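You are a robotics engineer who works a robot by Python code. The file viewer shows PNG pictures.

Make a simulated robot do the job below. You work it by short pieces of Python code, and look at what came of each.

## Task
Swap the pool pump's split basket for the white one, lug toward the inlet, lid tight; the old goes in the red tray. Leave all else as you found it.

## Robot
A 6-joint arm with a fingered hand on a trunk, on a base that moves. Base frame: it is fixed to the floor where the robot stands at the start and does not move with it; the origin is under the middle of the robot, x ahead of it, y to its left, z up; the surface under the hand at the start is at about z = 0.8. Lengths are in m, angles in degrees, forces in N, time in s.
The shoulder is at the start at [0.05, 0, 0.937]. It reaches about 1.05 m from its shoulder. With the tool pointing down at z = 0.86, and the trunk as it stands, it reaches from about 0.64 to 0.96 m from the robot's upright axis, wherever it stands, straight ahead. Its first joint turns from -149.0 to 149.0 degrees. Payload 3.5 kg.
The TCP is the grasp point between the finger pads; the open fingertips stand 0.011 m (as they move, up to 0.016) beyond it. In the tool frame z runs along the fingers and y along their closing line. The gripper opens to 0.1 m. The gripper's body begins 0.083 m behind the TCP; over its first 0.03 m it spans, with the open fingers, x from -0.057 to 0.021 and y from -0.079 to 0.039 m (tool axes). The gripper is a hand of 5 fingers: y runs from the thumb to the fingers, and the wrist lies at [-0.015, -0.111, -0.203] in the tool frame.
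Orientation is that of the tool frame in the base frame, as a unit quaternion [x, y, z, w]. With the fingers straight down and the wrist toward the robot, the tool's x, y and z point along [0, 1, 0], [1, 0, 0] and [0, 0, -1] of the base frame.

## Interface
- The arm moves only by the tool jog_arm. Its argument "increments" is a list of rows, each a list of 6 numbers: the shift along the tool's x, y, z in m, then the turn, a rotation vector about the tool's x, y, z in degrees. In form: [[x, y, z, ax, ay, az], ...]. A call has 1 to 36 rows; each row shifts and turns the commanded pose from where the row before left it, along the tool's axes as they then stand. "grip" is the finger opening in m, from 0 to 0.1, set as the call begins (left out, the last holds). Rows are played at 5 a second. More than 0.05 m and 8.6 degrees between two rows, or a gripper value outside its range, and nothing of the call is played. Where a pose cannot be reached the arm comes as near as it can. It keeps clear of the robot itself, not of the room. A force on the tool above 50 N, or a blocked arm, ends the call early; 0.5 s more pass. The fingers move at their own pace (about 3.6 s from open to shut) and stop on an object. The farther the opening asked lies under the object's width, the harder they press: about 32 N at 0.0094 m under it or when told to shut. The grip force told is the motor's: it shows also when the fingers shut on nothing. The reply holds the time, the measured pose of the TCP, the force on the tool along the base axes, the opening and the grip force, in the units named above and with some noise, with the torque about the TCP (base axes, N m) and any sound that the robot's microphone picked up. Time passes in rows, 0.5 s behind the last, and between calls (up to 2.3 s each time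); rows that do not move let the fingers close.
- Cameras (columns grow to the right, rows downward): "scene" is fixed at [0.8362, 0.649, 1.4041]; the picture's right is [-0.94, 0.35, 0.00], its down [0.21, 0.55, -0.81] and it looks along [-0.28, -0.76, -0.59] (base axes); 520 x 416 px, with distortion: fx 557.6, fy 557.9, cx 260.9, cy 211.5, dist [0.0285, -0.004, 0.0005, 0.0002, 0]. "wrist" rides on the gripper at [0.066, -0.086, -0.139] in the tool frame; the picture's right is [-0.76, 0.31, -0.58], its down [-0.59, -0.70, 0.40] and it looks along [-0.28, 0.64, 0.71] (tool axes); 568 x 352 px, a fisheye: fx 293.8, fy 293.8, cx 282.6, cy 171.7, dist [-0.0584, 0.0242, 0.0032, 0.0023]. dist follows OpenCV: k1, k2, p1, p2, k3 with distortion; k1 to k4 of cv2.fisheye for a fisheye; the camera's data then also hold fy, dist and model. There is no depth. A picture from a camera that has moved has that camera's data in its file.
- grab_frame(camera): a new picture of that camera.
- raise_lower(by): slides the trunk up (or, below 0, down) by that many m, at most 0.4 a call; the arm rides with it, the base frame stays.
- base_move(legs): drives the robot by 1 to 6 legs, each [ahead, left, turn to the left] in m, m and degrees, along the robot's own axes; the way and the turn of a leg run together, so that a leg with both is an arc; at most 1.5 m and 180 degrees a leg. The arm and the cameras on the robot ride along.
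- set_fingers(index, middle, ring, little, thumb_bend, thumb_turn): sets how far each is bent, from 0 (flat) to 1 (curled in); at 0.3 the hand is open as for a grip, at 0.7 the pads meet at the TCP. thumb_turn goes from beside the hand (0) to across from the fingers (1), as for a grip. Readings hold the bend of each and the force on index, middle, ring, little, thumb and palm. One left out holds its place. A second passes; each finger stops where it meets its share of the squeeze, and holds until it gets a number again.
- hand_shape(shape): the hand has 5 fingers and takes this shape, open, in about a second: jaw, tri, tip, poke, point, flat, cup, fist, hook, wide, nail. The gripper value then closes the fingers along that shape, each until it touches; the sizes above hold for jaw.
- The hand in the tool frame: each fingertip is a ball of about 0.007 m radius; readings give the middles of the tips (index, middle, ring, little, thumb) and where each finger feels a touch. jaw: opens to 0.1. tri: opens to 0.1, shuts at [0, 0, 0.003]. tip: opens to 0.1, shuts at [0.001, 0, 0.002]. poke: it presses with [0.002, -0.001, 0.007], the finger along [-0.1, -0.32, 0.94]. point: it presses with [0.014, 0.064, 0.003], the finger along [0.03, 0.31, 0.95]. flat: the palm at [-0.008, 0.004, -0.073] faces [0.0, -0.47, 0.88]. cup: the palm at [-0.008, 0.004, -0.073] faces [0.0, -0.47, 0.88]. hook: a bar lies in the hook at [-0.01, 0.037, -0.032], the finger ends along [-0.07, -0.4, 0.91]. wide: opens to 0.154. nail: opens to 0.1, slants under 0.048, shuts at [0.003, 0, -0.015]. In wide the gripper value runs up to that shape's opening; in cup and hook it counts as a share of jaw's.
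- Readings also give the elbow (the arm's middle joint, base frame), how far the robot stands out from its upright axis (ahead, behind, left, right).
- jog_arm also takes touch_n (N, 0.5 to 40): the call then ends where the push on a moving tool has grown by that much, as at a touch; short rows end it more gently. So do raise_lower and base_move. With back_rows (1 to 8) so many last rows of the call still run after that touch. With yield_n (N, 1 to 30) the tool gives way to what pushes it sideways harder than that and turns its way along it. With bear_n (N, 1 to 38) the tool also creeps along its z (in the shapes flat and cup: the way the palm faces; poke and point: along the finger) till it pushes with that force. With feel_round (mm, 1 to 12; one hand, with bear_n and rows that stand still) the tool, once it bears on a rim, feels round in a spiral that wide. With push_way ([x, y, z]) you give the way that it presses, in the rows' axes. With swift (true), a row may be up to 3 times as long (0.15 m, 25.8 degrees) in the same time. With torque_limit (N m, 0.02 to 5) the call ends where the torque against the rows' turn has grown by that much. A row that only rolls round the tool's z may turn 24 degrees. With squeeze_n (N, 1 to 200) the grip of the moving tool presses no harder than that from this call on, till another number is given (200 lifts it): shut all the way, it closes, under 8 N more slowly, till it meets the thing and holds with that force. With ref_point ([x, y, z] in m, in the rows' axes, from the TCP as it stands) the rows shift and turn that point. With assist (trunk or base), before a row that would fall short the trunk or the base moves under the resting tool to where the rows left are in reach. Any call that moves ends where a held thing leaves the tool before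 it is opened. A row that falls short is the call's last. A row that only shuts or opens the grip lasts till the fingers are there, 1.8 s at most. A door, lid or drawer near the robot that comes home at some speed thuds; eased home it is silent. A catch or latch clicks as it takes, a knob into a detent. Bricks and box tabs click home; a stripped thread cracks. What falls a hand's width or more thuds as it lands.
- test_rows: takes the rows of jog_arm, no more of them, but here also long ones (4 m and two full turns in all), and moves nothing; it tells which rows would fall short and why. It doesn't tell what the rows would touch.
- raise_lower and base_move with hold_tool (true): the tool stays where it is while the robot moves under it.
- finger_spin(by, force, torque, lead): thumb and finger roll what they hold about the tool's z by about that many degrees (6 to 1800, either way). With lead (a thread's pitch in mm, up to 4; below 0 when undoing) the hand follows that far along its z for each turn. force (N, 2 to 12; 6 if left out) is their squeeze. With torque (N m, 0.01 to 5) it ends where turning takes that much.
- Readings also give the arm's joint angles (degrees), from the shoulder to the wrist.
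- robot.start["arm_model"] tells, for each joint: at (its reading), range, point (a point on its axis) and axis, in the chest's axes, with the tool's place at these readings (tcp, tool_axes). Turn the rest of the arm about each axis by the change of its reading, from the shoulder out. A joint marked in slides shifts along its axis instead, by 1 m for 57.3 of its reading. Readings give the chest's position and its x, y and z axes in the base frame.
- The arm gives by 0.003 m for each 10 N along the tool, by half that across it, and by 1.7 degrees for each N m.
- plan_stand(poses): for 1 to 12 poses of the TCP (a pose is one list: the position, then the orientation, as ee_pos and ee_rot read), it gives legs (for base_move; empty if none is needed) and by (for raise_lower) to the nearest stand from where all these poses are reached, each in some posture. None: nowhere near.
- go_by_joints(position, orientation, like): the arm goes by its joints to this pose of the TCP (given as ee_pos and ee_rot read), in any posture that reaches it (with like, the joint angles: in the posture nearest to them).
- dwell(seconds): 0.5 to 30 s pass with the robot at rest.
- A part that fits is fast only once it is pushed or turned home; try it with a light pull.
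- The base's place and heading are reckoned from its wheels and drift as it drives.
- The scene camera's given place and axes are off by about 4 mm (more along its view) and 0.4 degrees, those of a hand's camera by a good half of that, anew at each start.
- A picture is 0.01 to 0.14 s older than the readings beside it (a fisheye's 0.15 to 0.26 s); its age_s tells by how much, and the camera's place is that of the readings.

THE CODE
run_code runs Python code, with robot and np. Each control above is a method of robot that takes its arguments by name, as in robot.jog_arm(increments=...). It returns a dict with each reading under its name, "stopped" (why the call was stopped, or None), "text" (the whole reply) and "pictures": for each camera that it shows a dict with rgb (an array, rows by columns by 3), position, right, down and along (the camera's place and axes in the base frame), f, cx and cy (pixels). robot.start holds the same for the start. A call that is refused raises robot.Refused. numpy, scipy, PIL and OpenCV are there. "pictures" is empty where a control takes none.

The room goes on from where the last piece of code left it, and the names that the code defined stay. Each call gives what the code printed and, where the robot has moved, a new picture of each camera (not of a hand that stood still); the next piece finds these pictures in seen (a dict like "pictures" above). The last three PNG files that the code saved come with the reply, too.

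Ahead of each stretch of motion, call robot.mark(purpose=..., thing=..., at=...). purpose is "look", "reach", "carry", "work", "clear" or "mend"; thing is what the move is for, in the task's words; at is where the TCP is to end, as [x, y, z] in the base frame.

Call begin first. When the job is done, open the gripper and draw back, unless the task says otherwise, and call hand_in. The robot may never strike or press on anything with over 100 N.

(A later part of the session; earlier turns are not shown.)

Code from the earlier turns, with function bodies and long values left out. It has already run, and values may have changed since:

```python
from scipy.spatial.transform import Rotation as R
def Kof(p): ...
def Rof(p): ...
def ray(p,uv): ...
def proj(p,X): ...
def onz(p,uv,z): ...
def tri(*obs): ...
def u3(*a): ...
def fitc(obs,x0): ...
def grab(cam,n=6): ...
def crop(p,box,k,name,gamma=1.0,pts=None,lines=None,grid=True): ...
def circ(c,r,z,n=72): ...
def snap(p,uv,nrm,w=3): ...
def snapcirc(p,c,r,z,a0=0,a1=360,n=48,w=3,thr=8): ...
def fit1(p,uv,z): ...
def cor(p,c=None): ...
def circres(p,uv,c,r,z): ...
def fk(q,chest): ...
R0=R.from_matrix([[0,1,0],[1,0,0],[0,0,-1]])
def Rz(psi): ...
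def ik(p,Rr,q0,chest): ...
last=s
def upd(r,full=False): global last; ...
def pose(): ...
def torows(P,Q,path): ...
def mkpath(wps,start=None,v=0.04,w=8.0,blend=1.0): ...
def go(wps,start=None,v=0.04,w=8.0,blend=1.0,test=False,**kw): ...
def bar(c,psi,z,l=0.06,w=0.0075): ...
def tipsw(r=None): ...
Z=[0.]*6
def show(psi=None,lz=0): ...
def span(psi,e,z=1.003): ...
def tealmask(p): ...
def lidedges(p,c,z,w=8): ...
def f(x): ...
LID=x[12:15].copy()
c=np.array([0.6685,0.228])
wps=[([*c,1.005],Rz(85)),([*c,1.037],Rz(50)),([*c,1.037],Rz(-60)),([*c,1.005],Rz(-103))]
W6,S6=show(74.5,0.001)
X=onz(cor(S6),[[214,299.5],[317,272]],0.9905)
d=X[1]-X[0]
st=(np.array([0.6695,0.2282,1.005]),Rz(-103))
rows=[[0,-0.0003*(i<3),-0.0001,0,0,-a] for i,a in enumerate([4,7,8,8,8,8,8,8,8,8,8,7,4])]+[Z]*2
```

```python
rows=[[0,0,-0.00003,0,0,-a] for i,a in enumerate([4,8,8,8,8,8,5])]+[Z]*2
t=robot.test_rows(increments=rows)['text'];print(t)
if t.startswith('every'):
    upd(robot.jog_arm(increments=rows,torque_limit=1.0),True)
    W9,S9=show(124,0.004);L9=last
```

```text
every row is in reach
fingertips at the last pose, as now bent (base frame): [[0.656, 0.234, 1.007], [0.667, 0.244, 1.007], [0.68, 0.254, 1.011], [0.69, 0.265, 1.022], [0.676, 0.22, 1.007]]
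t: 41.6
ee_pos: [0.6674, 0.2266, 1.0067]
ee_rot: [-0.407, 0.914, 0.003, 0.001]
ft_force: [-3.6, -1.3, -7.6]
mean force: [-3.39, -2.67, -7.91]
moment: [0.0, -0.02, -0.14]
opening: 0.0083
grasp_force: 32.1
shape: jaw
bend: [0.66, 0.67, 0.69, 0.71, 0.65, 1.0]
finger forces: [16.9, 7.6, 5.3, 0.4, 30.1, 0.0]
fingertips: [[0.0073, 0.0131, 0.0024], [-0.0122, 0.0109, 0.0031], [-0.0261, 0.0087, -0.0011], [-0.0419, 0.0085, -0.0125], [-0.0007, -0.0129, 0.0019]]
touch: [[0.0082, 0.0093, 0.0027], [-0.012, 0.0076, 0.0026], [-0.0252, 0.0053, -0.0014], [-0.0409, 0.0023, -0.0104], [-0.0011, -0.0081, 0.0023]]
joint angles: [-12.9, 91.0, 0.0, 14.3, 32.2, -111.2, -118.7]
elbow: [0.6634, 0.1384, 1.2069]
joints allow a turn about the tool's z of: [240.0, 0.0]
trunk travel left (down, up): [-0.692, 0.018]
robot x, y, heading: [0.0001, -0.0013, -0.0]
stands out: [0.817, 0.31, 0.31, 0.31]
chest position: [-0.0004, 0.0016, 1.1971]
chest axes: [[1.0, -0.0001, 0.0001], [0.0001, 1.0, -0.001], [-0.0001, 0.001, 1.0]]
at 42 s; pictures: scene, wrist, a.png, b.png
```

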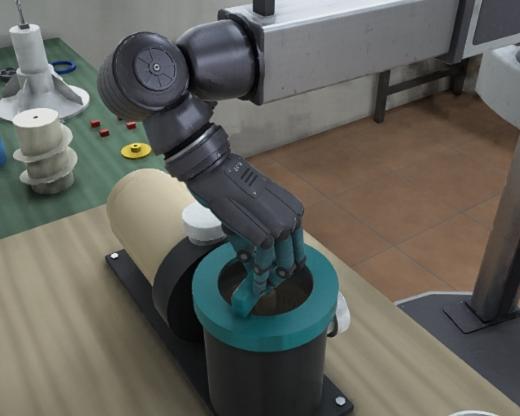

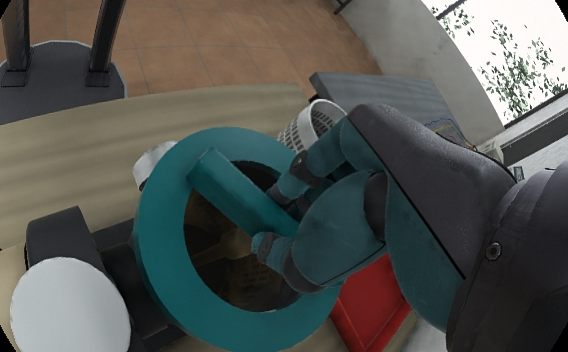

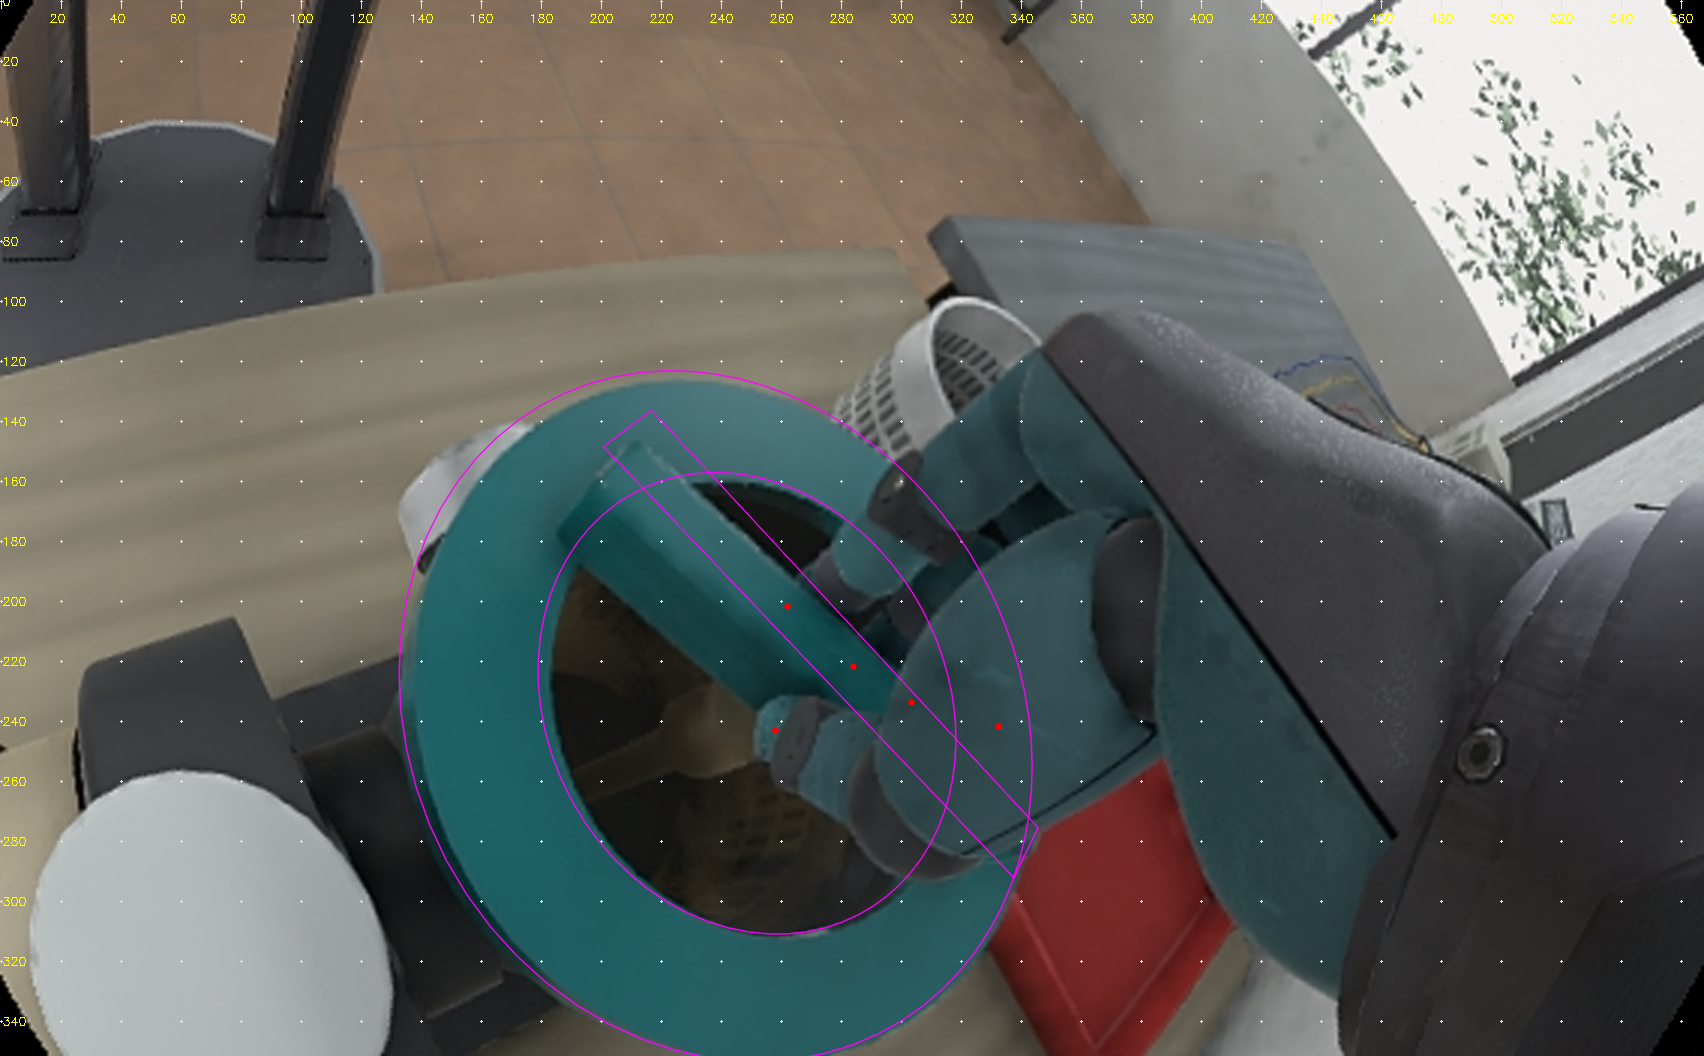

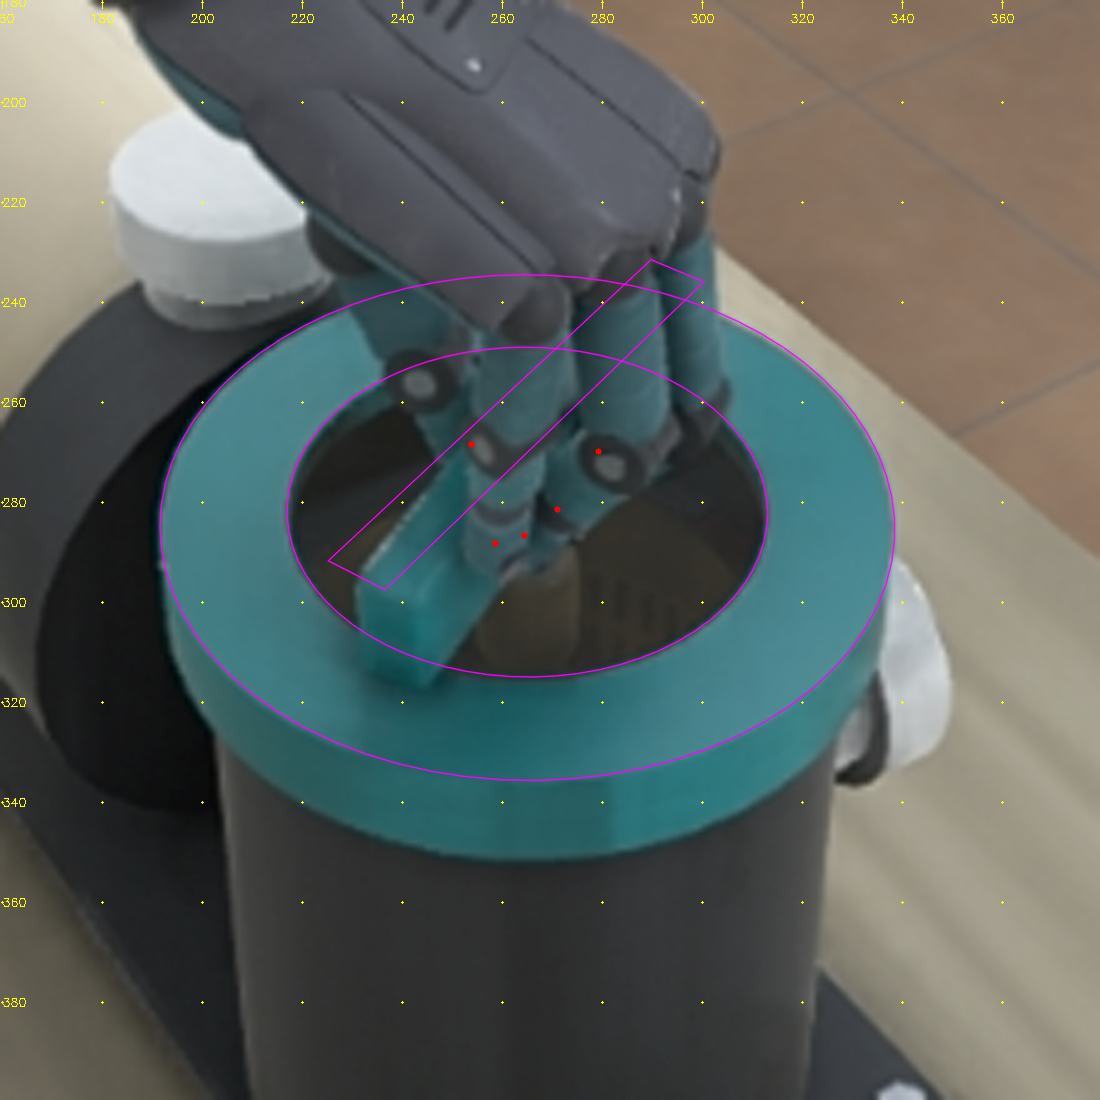

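```python
X=onz(cor(S9),[[237.5,296.5]],1.0185)[0];print(X,np.degrees(np.arctan2(X[1]-LID[1],X[0]-LID[0]))+90)
def tilt(a,Q): return R.from_rotvec(np.radians(a)*np.array([0.2,-0.98,0]))*Q
st=(np.array([0.668,0.2275,1.009]),Rz(138))
for a in [0,4,8]:
    wps=[([*c,1.010],Rz(131)),([*c,1.04],tilt(a,Rz(112))),([*c,1.04],tilt(a,Rz(95))),([*c,1.04],Rz(50)),([*c,1.04],Rz(-15)),([*c,1.008],Rz(-51))]
    go(wps,start=st,w=8.4,test=True)
```

```text
[0.712  0.2659 1.0185] 130.96525539810435
25 would fall short: row 4, 5, 6, 7, 8, 9, 10, 11, 12, 13, 14, 15, 16, 17, 18, 19, 20, 21, 22, 23, 24 (row 4: the arm would meet the robot's body; short by 0.011 m and 8.0 degrees; another posture of the arm reaches the last pose; with assist the robot looks for a place from which the rows are in reach)
fingertips at the last pose, as now bent (base frame): [[0.682, 0.223, 1.005], [0.666, 0.213, 1.006], [0.653, 0.205, 1.01], [0.641, 0.196, 1.021], [0.66, 0.239, 1.007]]
25 every row is in reach
fingertips at the last pose, as now bent (base frame): [[0.682, 0.223, 1.006], [0.666, 0.213, 1.006], [0.653, 0.205, 1.01], [0.641, 0.196, 1.021], [0.66, 0.239, 1.007]]
25 every row is in reach
fingertips at the last pose, as now bent (base frame): [[0.682, 0.223, 1.005], [0.666, 0.213, 1.005], [0.653, 0.205, 1.009], [0.641, 0.196, 1.021], [0.66, 0.239, 1.007]]
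at 42 s; pictures: scene, wrist
```

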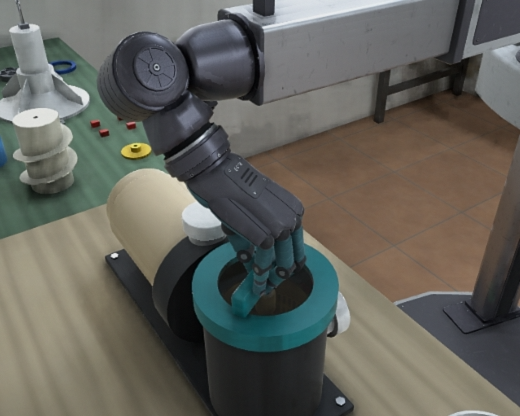

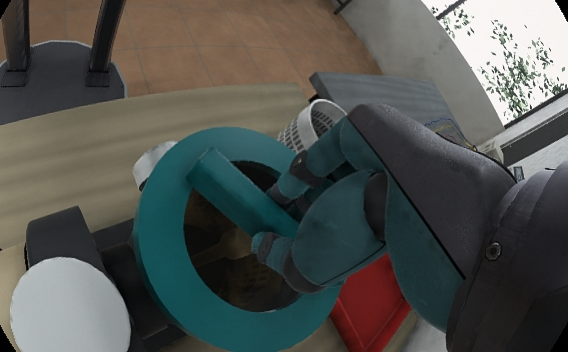

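```python
robot.mark(purpose='reach',thing='lid',at=[0.668,0.228,1.008])
wps=[([*c,1.010],Rz(131)),([*c,1.04],tilt(6,Rz(112))),([*c,1.04],tilt(6,Rz(95))),([*c,1.04],Rz(50)),([*c,1.04],Rz(-22)),([*c,1.008],Rz(-49))]
rows=[Z]*4+mkpath(wps,start=st,w=8.4)
upd(robot.jog_arm(increments=rows,grip=0.04))
W10,S10=show(131,0.004);L10=last
```

```text
t 50.1 pos [0.6667 0.2286 1.0111] ypr [-49.    0.2   0.1] F [-0.1, 0.4, 0.9] M [-0.01, 0.01, 0.0] open 0.0386 gf 0.1 ff [0.0, 0.1, 0.0, 0.0, 0.0, 0.1] stop None
   > joints allow a turn about the tool's z of: [50.0, -190.0]
at 50 s; pictures: scene, wrist, a.png, b.png
```

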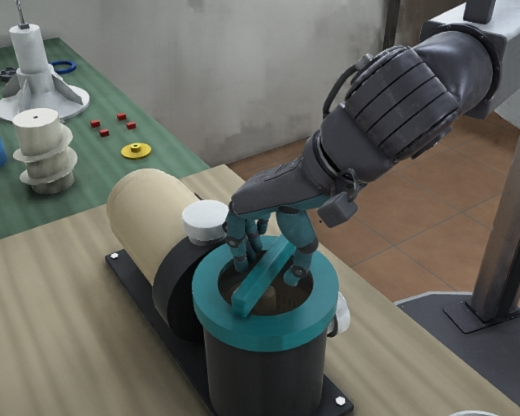

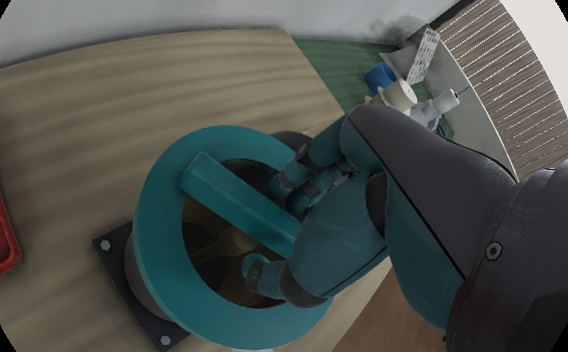

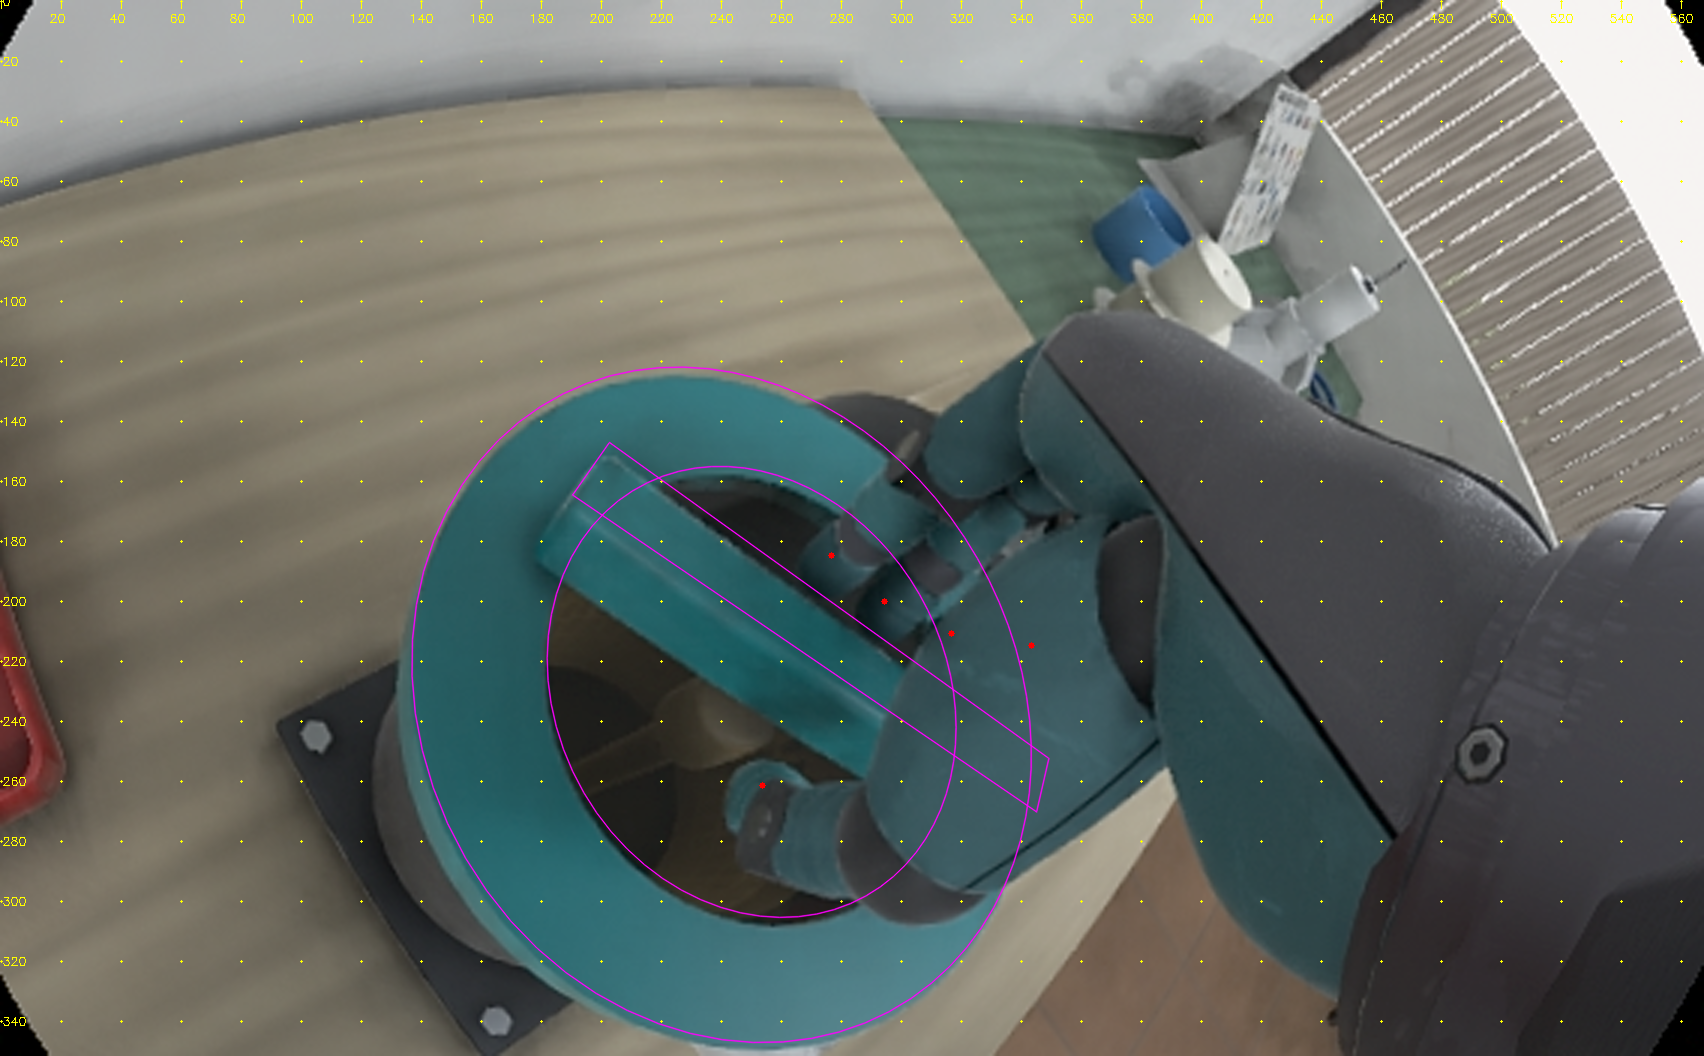

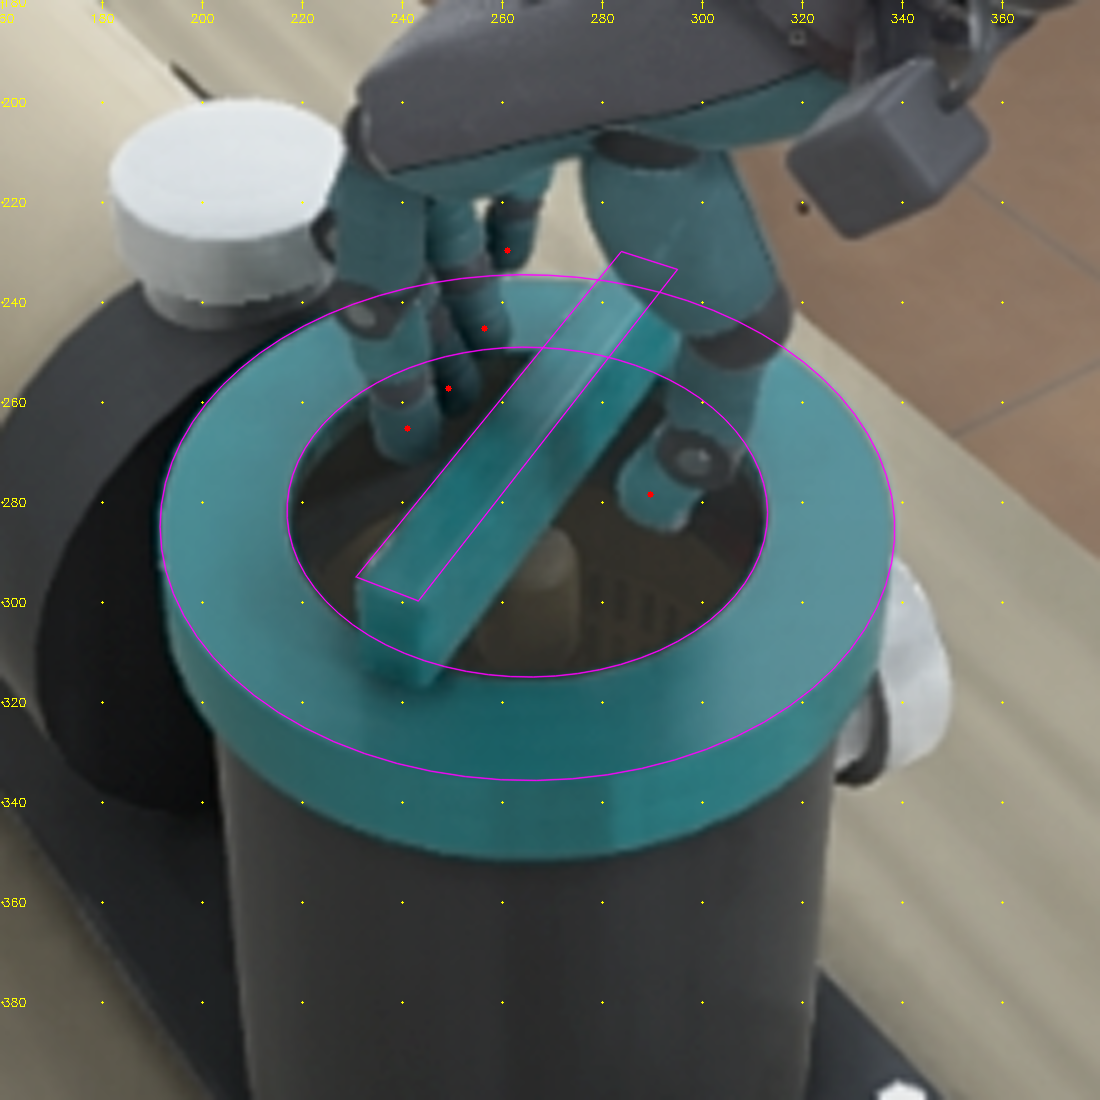

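```python
upd(robot.jog_arm(increments=[[0.0004,0,0.0015,0,0,0]]*2+[Z]*5,grip=0.0))
robot.mark(purpose='work',thing='lid',at=[0.668,0.228,1.011])
upd(robot.jog_arm(increments=[[0,0,-0.0004,0,0,-a] for a in [4,7,8,8,8,8,8,8,8,8,7,4]]+[Z]*2,torque_limit=1.0),True)
W11,S11=show(25,0.006);L11=last
```

```text
t 52.0 pos [0.6678 0.2301 1.0051] ypr [-48.8   0.2   0.1] F [-2.1, -2.3, 0.0] M [-0.03, 0.02, 0.06] open 0.0138 gf 31.8 ff [16.5, 7.8, 4.2, 1.9, 29.0, 0.0] stop None
   > mean force: [0.66, -1.17, 0.33]
   > touch: [[0.0097, 0.0101, 0.0032], [-0.0126, 0.009, 0.0026], [-0.0265, 0.0069, 0.0005], [-0.0423, 0.0082, -0.0113], [0.0012, -0.0068, 0.0019]]
   > joints allow a turn about the tool's z of: [50.0, -190.0]
t: 54.9
ee_pos: [0.6663, 0.2284, 1.0081]
ee_rot: [0.446, 0.895, 0.002, 0.001]
ft_force: [-3.2, -4.8, -5.8]
mean force: [-3.92, -5.16, -5.74]
moment: [0.01, 0.01, -0.13]
opening: 0.009
grasp_force: 32.2
shape: jaw
bend: [0.65, 0.67, 0.69, 0.69, 0.66, 1.0]
finger forces: [17.0, 6.5, 1.5, 0.0, 30.8, 0.0]
fingertips: [[0.0078, 0.0144, 0.0032], [-0.0123, 0.0112, 0.0035], [-0.0269, 0.009, 0.0005], [-0.0414, 0.0104, -0.0112], [0.0021, -0.0123, 0.0013]]
touch: [[0.0074, 0.0096, 0.0032], [-0.0117, 0.0061, 0.0022], [-0.0248, 0.0028, -0.0004], -, [0.0014, -0.0069, 0.0022]]
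joint angles: [-15.4, 91.3, 0.0, 4.5, 15.4, -57.0, -26.0]
elbow: [0.4889, 0.122, 1.207]
joints allow a turn about the tool's z of: [140.0, -110.0]
trunk travel left (down, up): [-0.693, 0.017]
robot x, y, heading: [0.0002, -0.0013, -0.0]
stands out: [0.723, 0.31, 0.31, 0.31]
chest position: [-0.0013, -0.0, 1.1981]
chest axes: [[1.0, 0.0, 0.0005], [0.0, 1.0, -0.0007], [-0.0005, 0.0007, 1.0]]
at 55 s; pictures: scene, wrist, a.png, b.png
```

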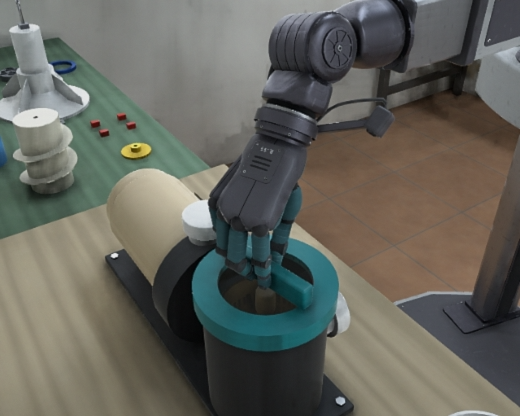

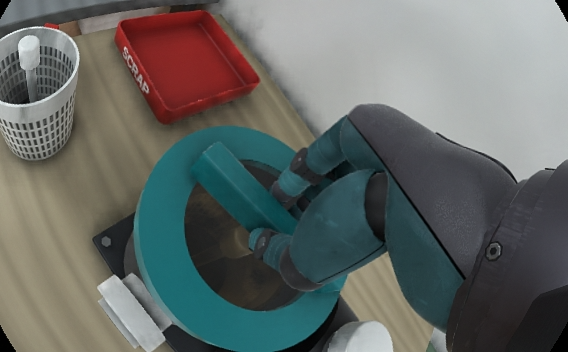

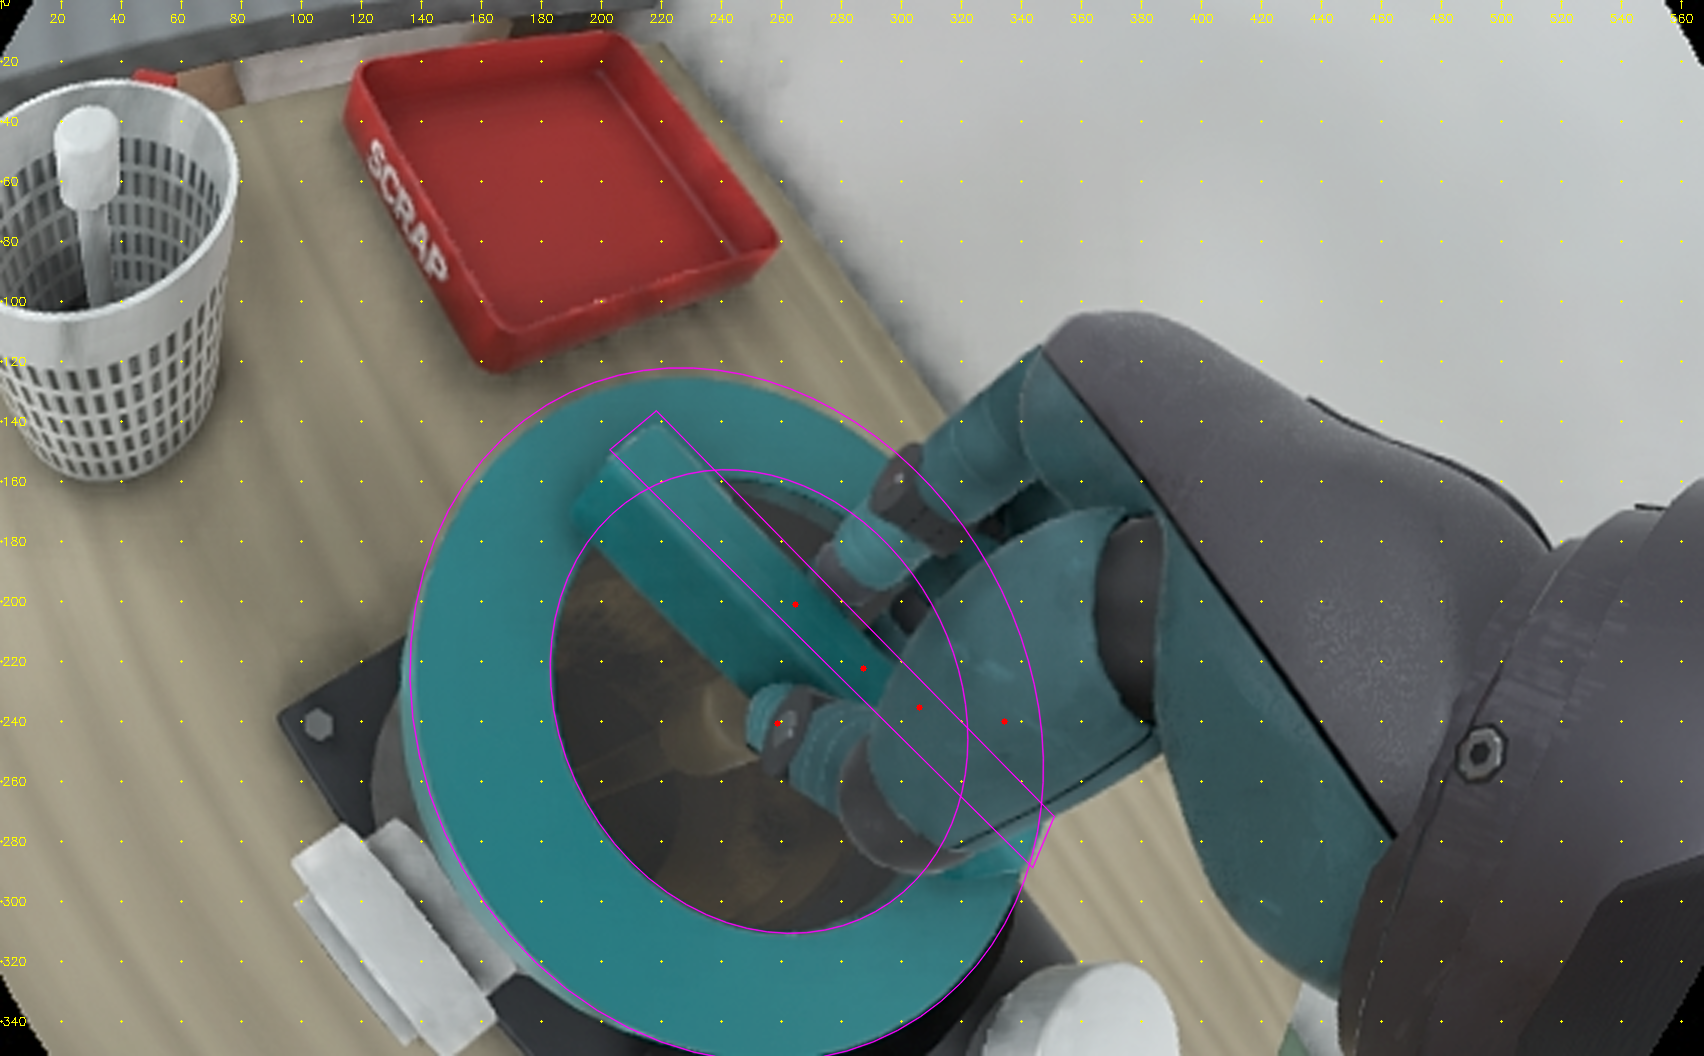

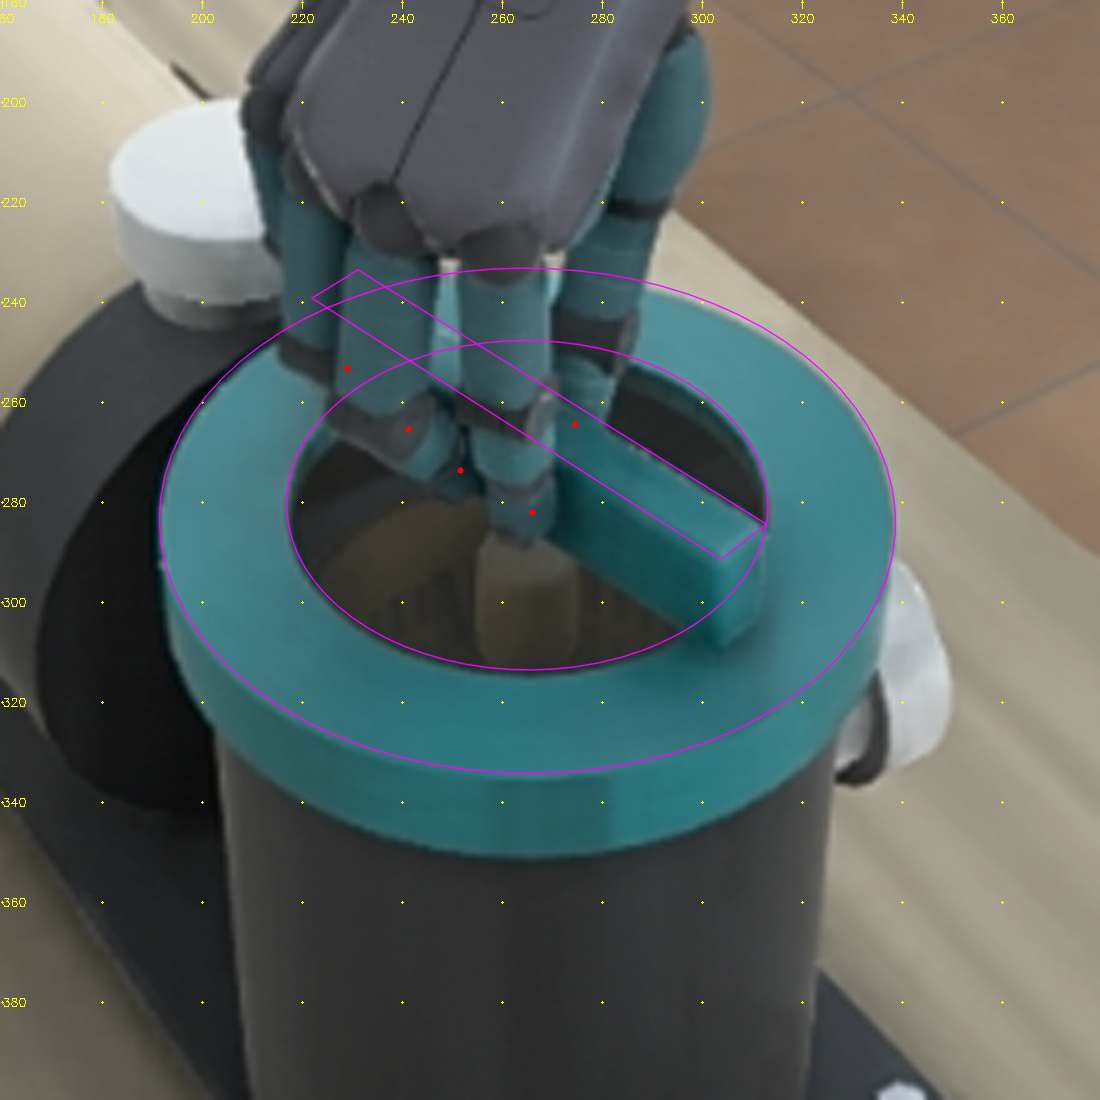

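```python
def turn(angs,shift=(0,0,0),still=2,**kw):
    P,Q=pose(); psi=(Q*R0.inv()).as_euler('ZYX',degrees=True)[0]; n=len(angs)
    path=[(P+np.array(shift)*(i+1)/n,Rz(psi+a)) for i,a in enumerate(np.cumsum(angs))]
    rows=torows(P,Rz(psi),path)+[Z]*still
    t=robot.test_rows(increments=rows)['text']
    if not t.startswith('every'): print('NOT RUN',t); return None
    return upd(robot.jog_arm(increments=rows,**kw))
turn([4,7,8,8,8,8,7,4],(-0.0012,-0.0016,0.0007),torque_limit=1.0)
```

```text
t 57.0 pos [0.6663 0.2276 1.0083] ypr [91.  -0.2  0.1] F [0.0, -2.1, -6.1] M [-0.01, 0.01, -0.12] open 0.009 gf 32.2 ff [17.7, 7.9, 2.5, 0.0, 30.9, 0.0] stop None
   > mean force: [-0.05, -1.94, -5.2]
   > touch: [[0.0082, 0.0109, 0.003], [-0.0105, 0.0067, 0.0032], [-0.0247, 0.0047, -0.0004], -, [0.0015, -0.0064, 0.0018]]
   > joints allow a turn about the tool's z of: [190.0, -50.0]
at 57 s; pictures: scene, wrist
```

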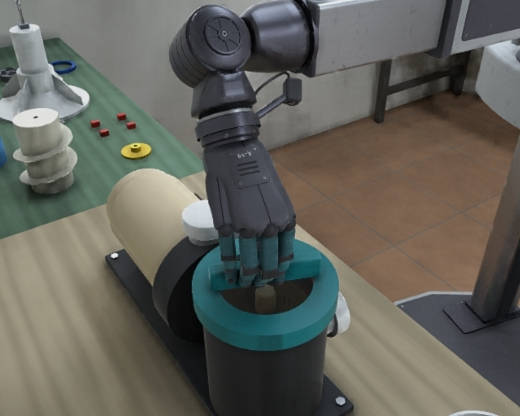

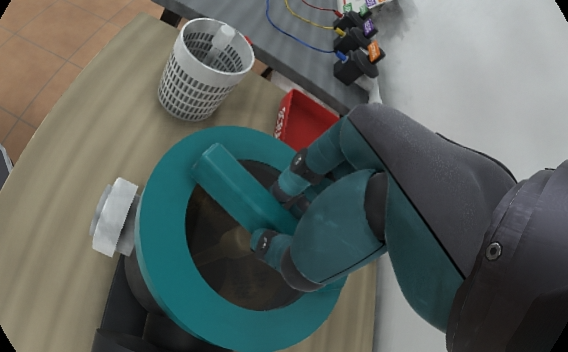

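```python
turn([4,8,8,8,8,7,4],(0,-0.0005,0.0008),torque_limit=1.0)
W12,S12=show(126,0.006);L12=last
```

```text
t 59.1 pos [0.667  0.2262 1.0083] ypr [137.8  -0.2  -0.2] F [-4.3, -5.6, -6.9] M [0.04, 0.01, -0.12] open 0.0091 gf 32.3 ff [17.0, 11.0, 0.7, 0.0, 29.4, 0.1] stop None
   > mean force: [-5.22, -5.66, -7.25]
   > touch: [[0.0027, 0.0104, 0.0025], [-0.0076, 0.008, 0.0026], [-0.0265, 0.0018, -0.0001], -, [-0.0008, -0.0078, 0.0019]]
   > joints allow a turn about the tool's z of: [240.0, 0.0]
at 59 s; pictures: scene, wrist, a.png, b.png
```

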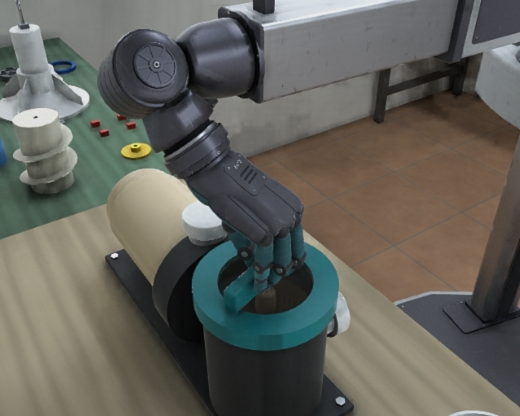

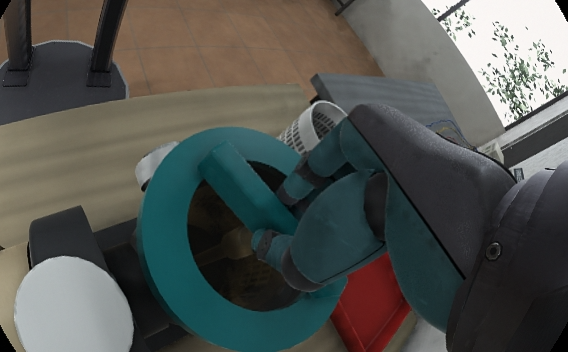

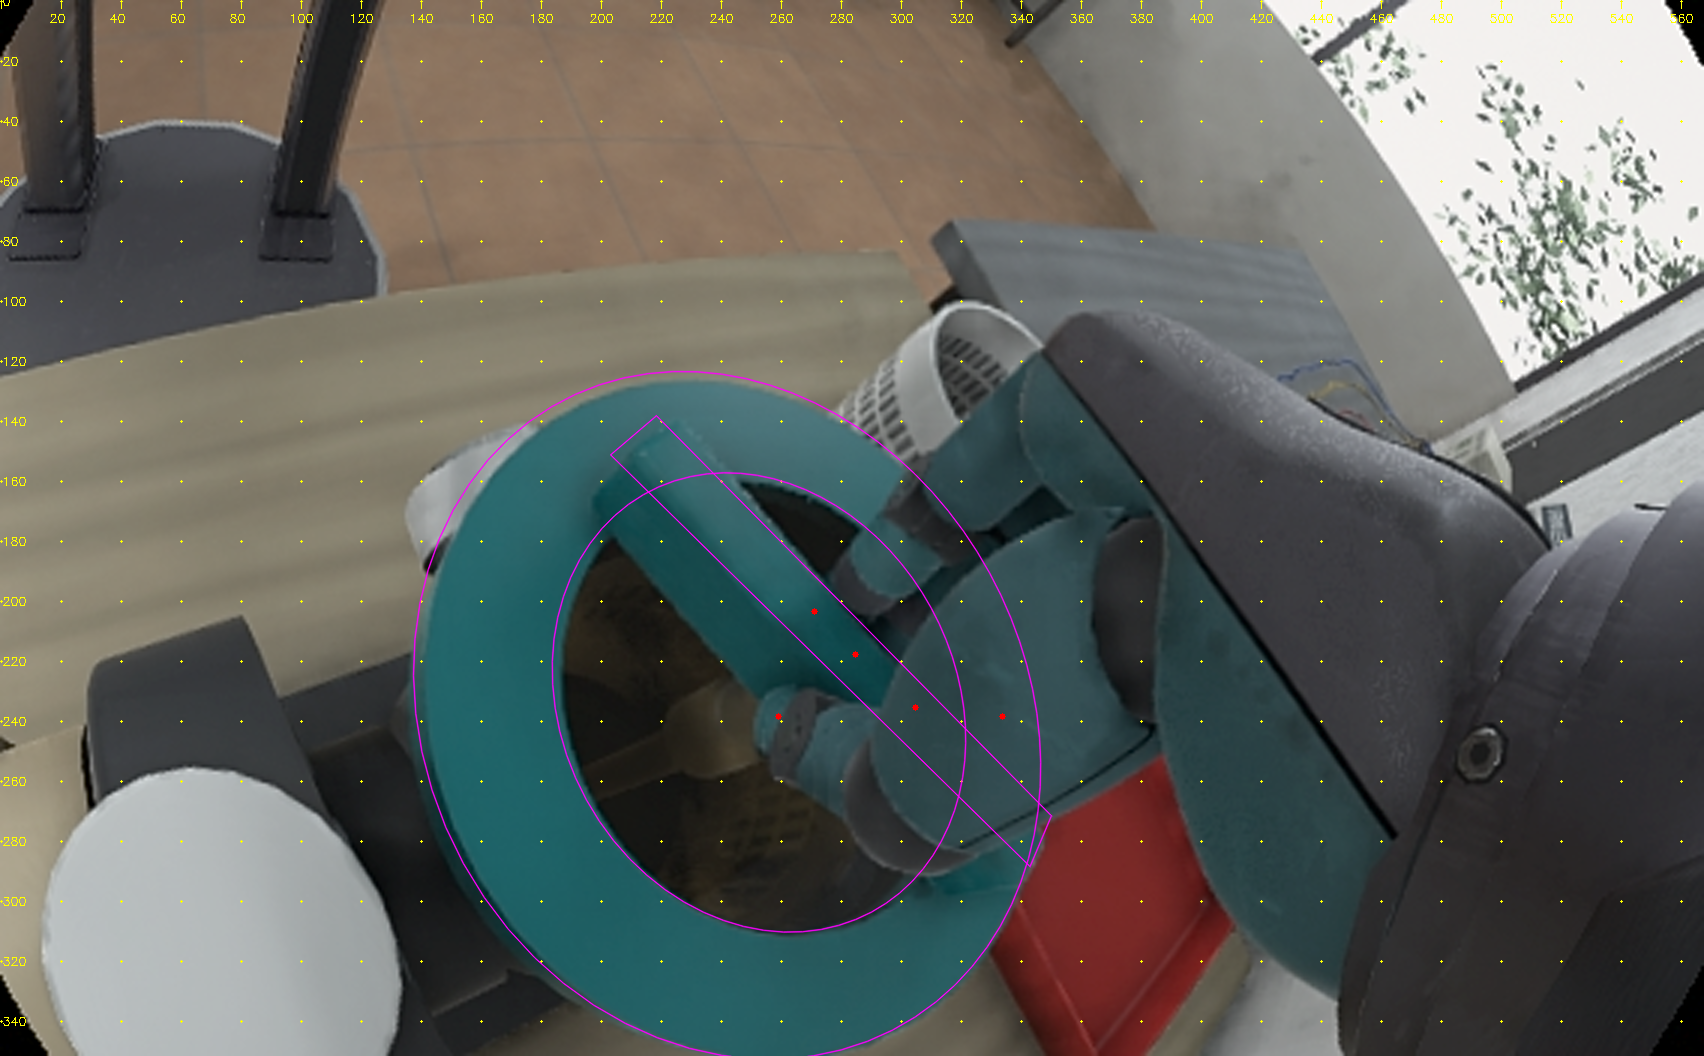

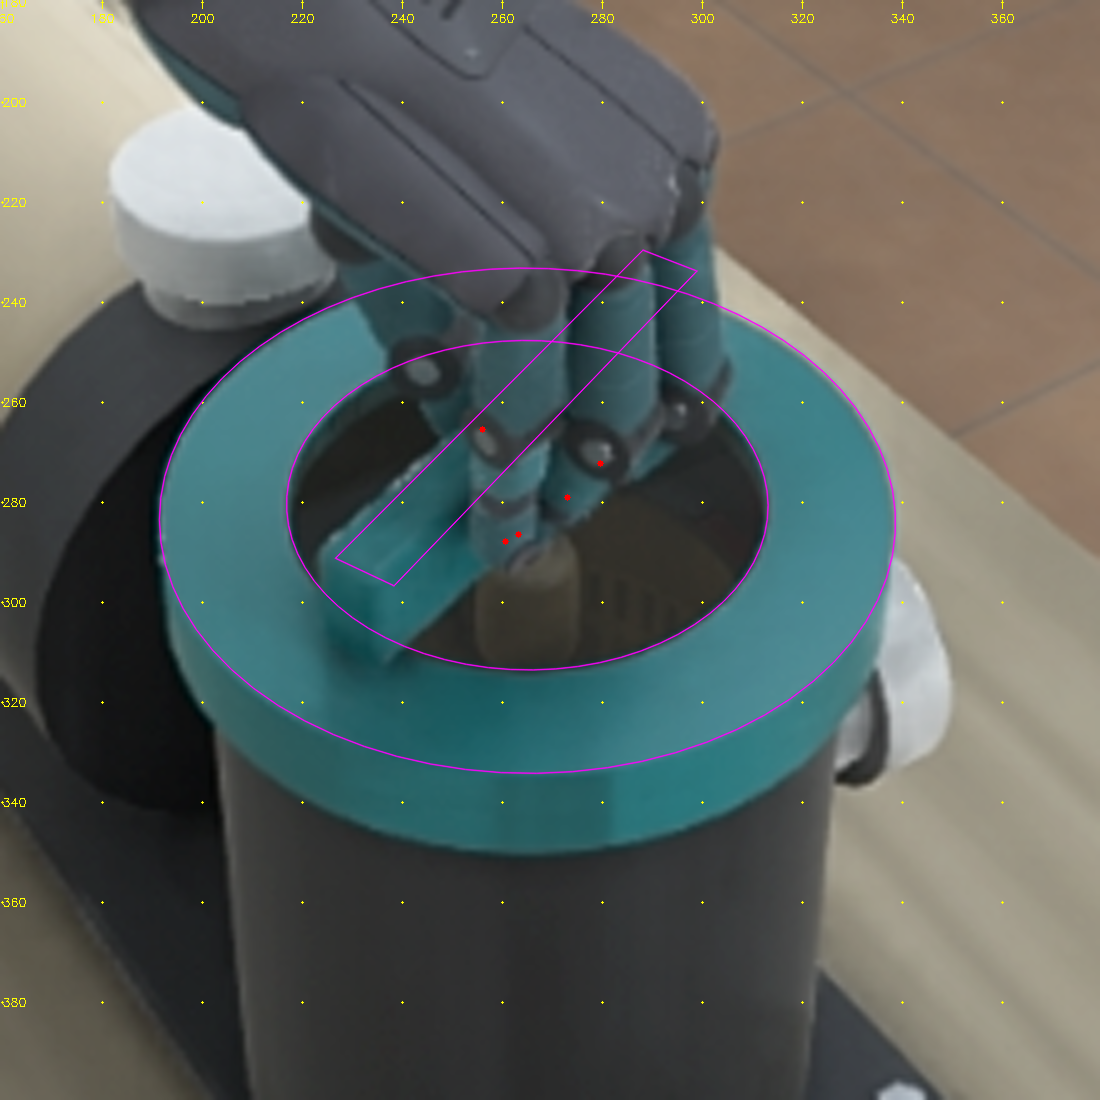

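```python
robot.mark(purpose='reach',thing='lid',at=[0.667,0.228,1.009])
st=(np.array([0.668,0.2275,1.0115]),Rz(138)); c=np.array([0.6685,0.2282])
wps=[([*c,1.012],Rz(128)),([*c,1.042],tilt(7,Rz(110))),([*c,1.042],tilt(6,Rz(95))),([*c,1.042],Rz(50)),([*c,1.042],Rz(-31)),([*c,1.0085],Rz(-58))]
rows=[Z]*4+mkpath(wps,start=st,w=8.4)
t=robot.test_rows(increments=rows)['text'];print(t)
assert t.startswith('every')
upd(robot.jog_arm(increments=rows,grip=0.04))
assert not last['stopped'] and max(last['finger forces'])<1
upd(robot.jog_arm(increments=[Z]*3,grip=0.0))
robot.mark(purpose='work',thing='lid',at=[0.667,0.228,1.013])
turn([4,7,8,8,8,8,8,8,8,8,8,7,4],(-0.0005,-0.0005,0.0045),torque_limit=1.0)
W13,S13=show(24,0.008);L13=last
```

```text
every row is in reach
fingertips at the last pose, as now bent (base frame): [[0.678, 0.216, 1.006], [0.667, 0.213, 1.006], [0.65, 0.207, 1.009], [0.638, 0.197, 1.02], [0.664, 0.238, 1.007]]
t 67.8 pos [0.6668 0.2285 1.0091] ypr [-58.3   0.4   0.2] F [-0.3, 0.2, 0.7] M [0.01, 0.03, 0.03] open 0.0405 gf 0.0 ff [0.1, 0.0, 0.0, 0.1, 0.1, 0.0] stop None
   > joints allow a turn about the tool's z of: [40.0, -200.0]
t 70.3 pos [0.6679 0.2312 1.0075] ypr [-57.8   0.4  -0. ] F [-0.9, 3.3, -0.5] M [-0.01, -0.01, 0.05] open 0.0113 gf 31.8 ff [15.1, 7.8, 0.9, 0.0, 27.1, 0.0] stop None
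   > mean force: [0.05, -0.45, 0.07]
   > touch: [[0.0026, 0.0093, 0.0036], [-0.0117, 0.0093, 0.0033], [-0.0272, 0.009, -0.0008], -, [0.0002, -0.0065, 0.002]]
   > joints allow a turn about the tool's z of: [40.0, -200.0]
t 73.4 pos [0.6678 0.2266 1.011 ] ypr [35.6  0.1 -0.3] F [-0.7, -1.4, -5.1] M [-0.06, -0.04, -0.07] open 0.0096 gf 32.2 ff [18.7, 6.2, 4.1, 0.1, 30.4, 0.0] stop None
   > mean force: [-0.93, -2.1, -5.95]
   > touch: [[0.0103, 0.0094, 0.0025], [-0.0093, 0.0078, 0.0036], [-0.0273, 0.007, 0.0003], -, [0.001, -0.0079, 0.0014]]
   > joints allow a turn about the tool's z of: [140.0, -110.0]
at 73 s; pictures: scene, wrist, a.png, b.png
```

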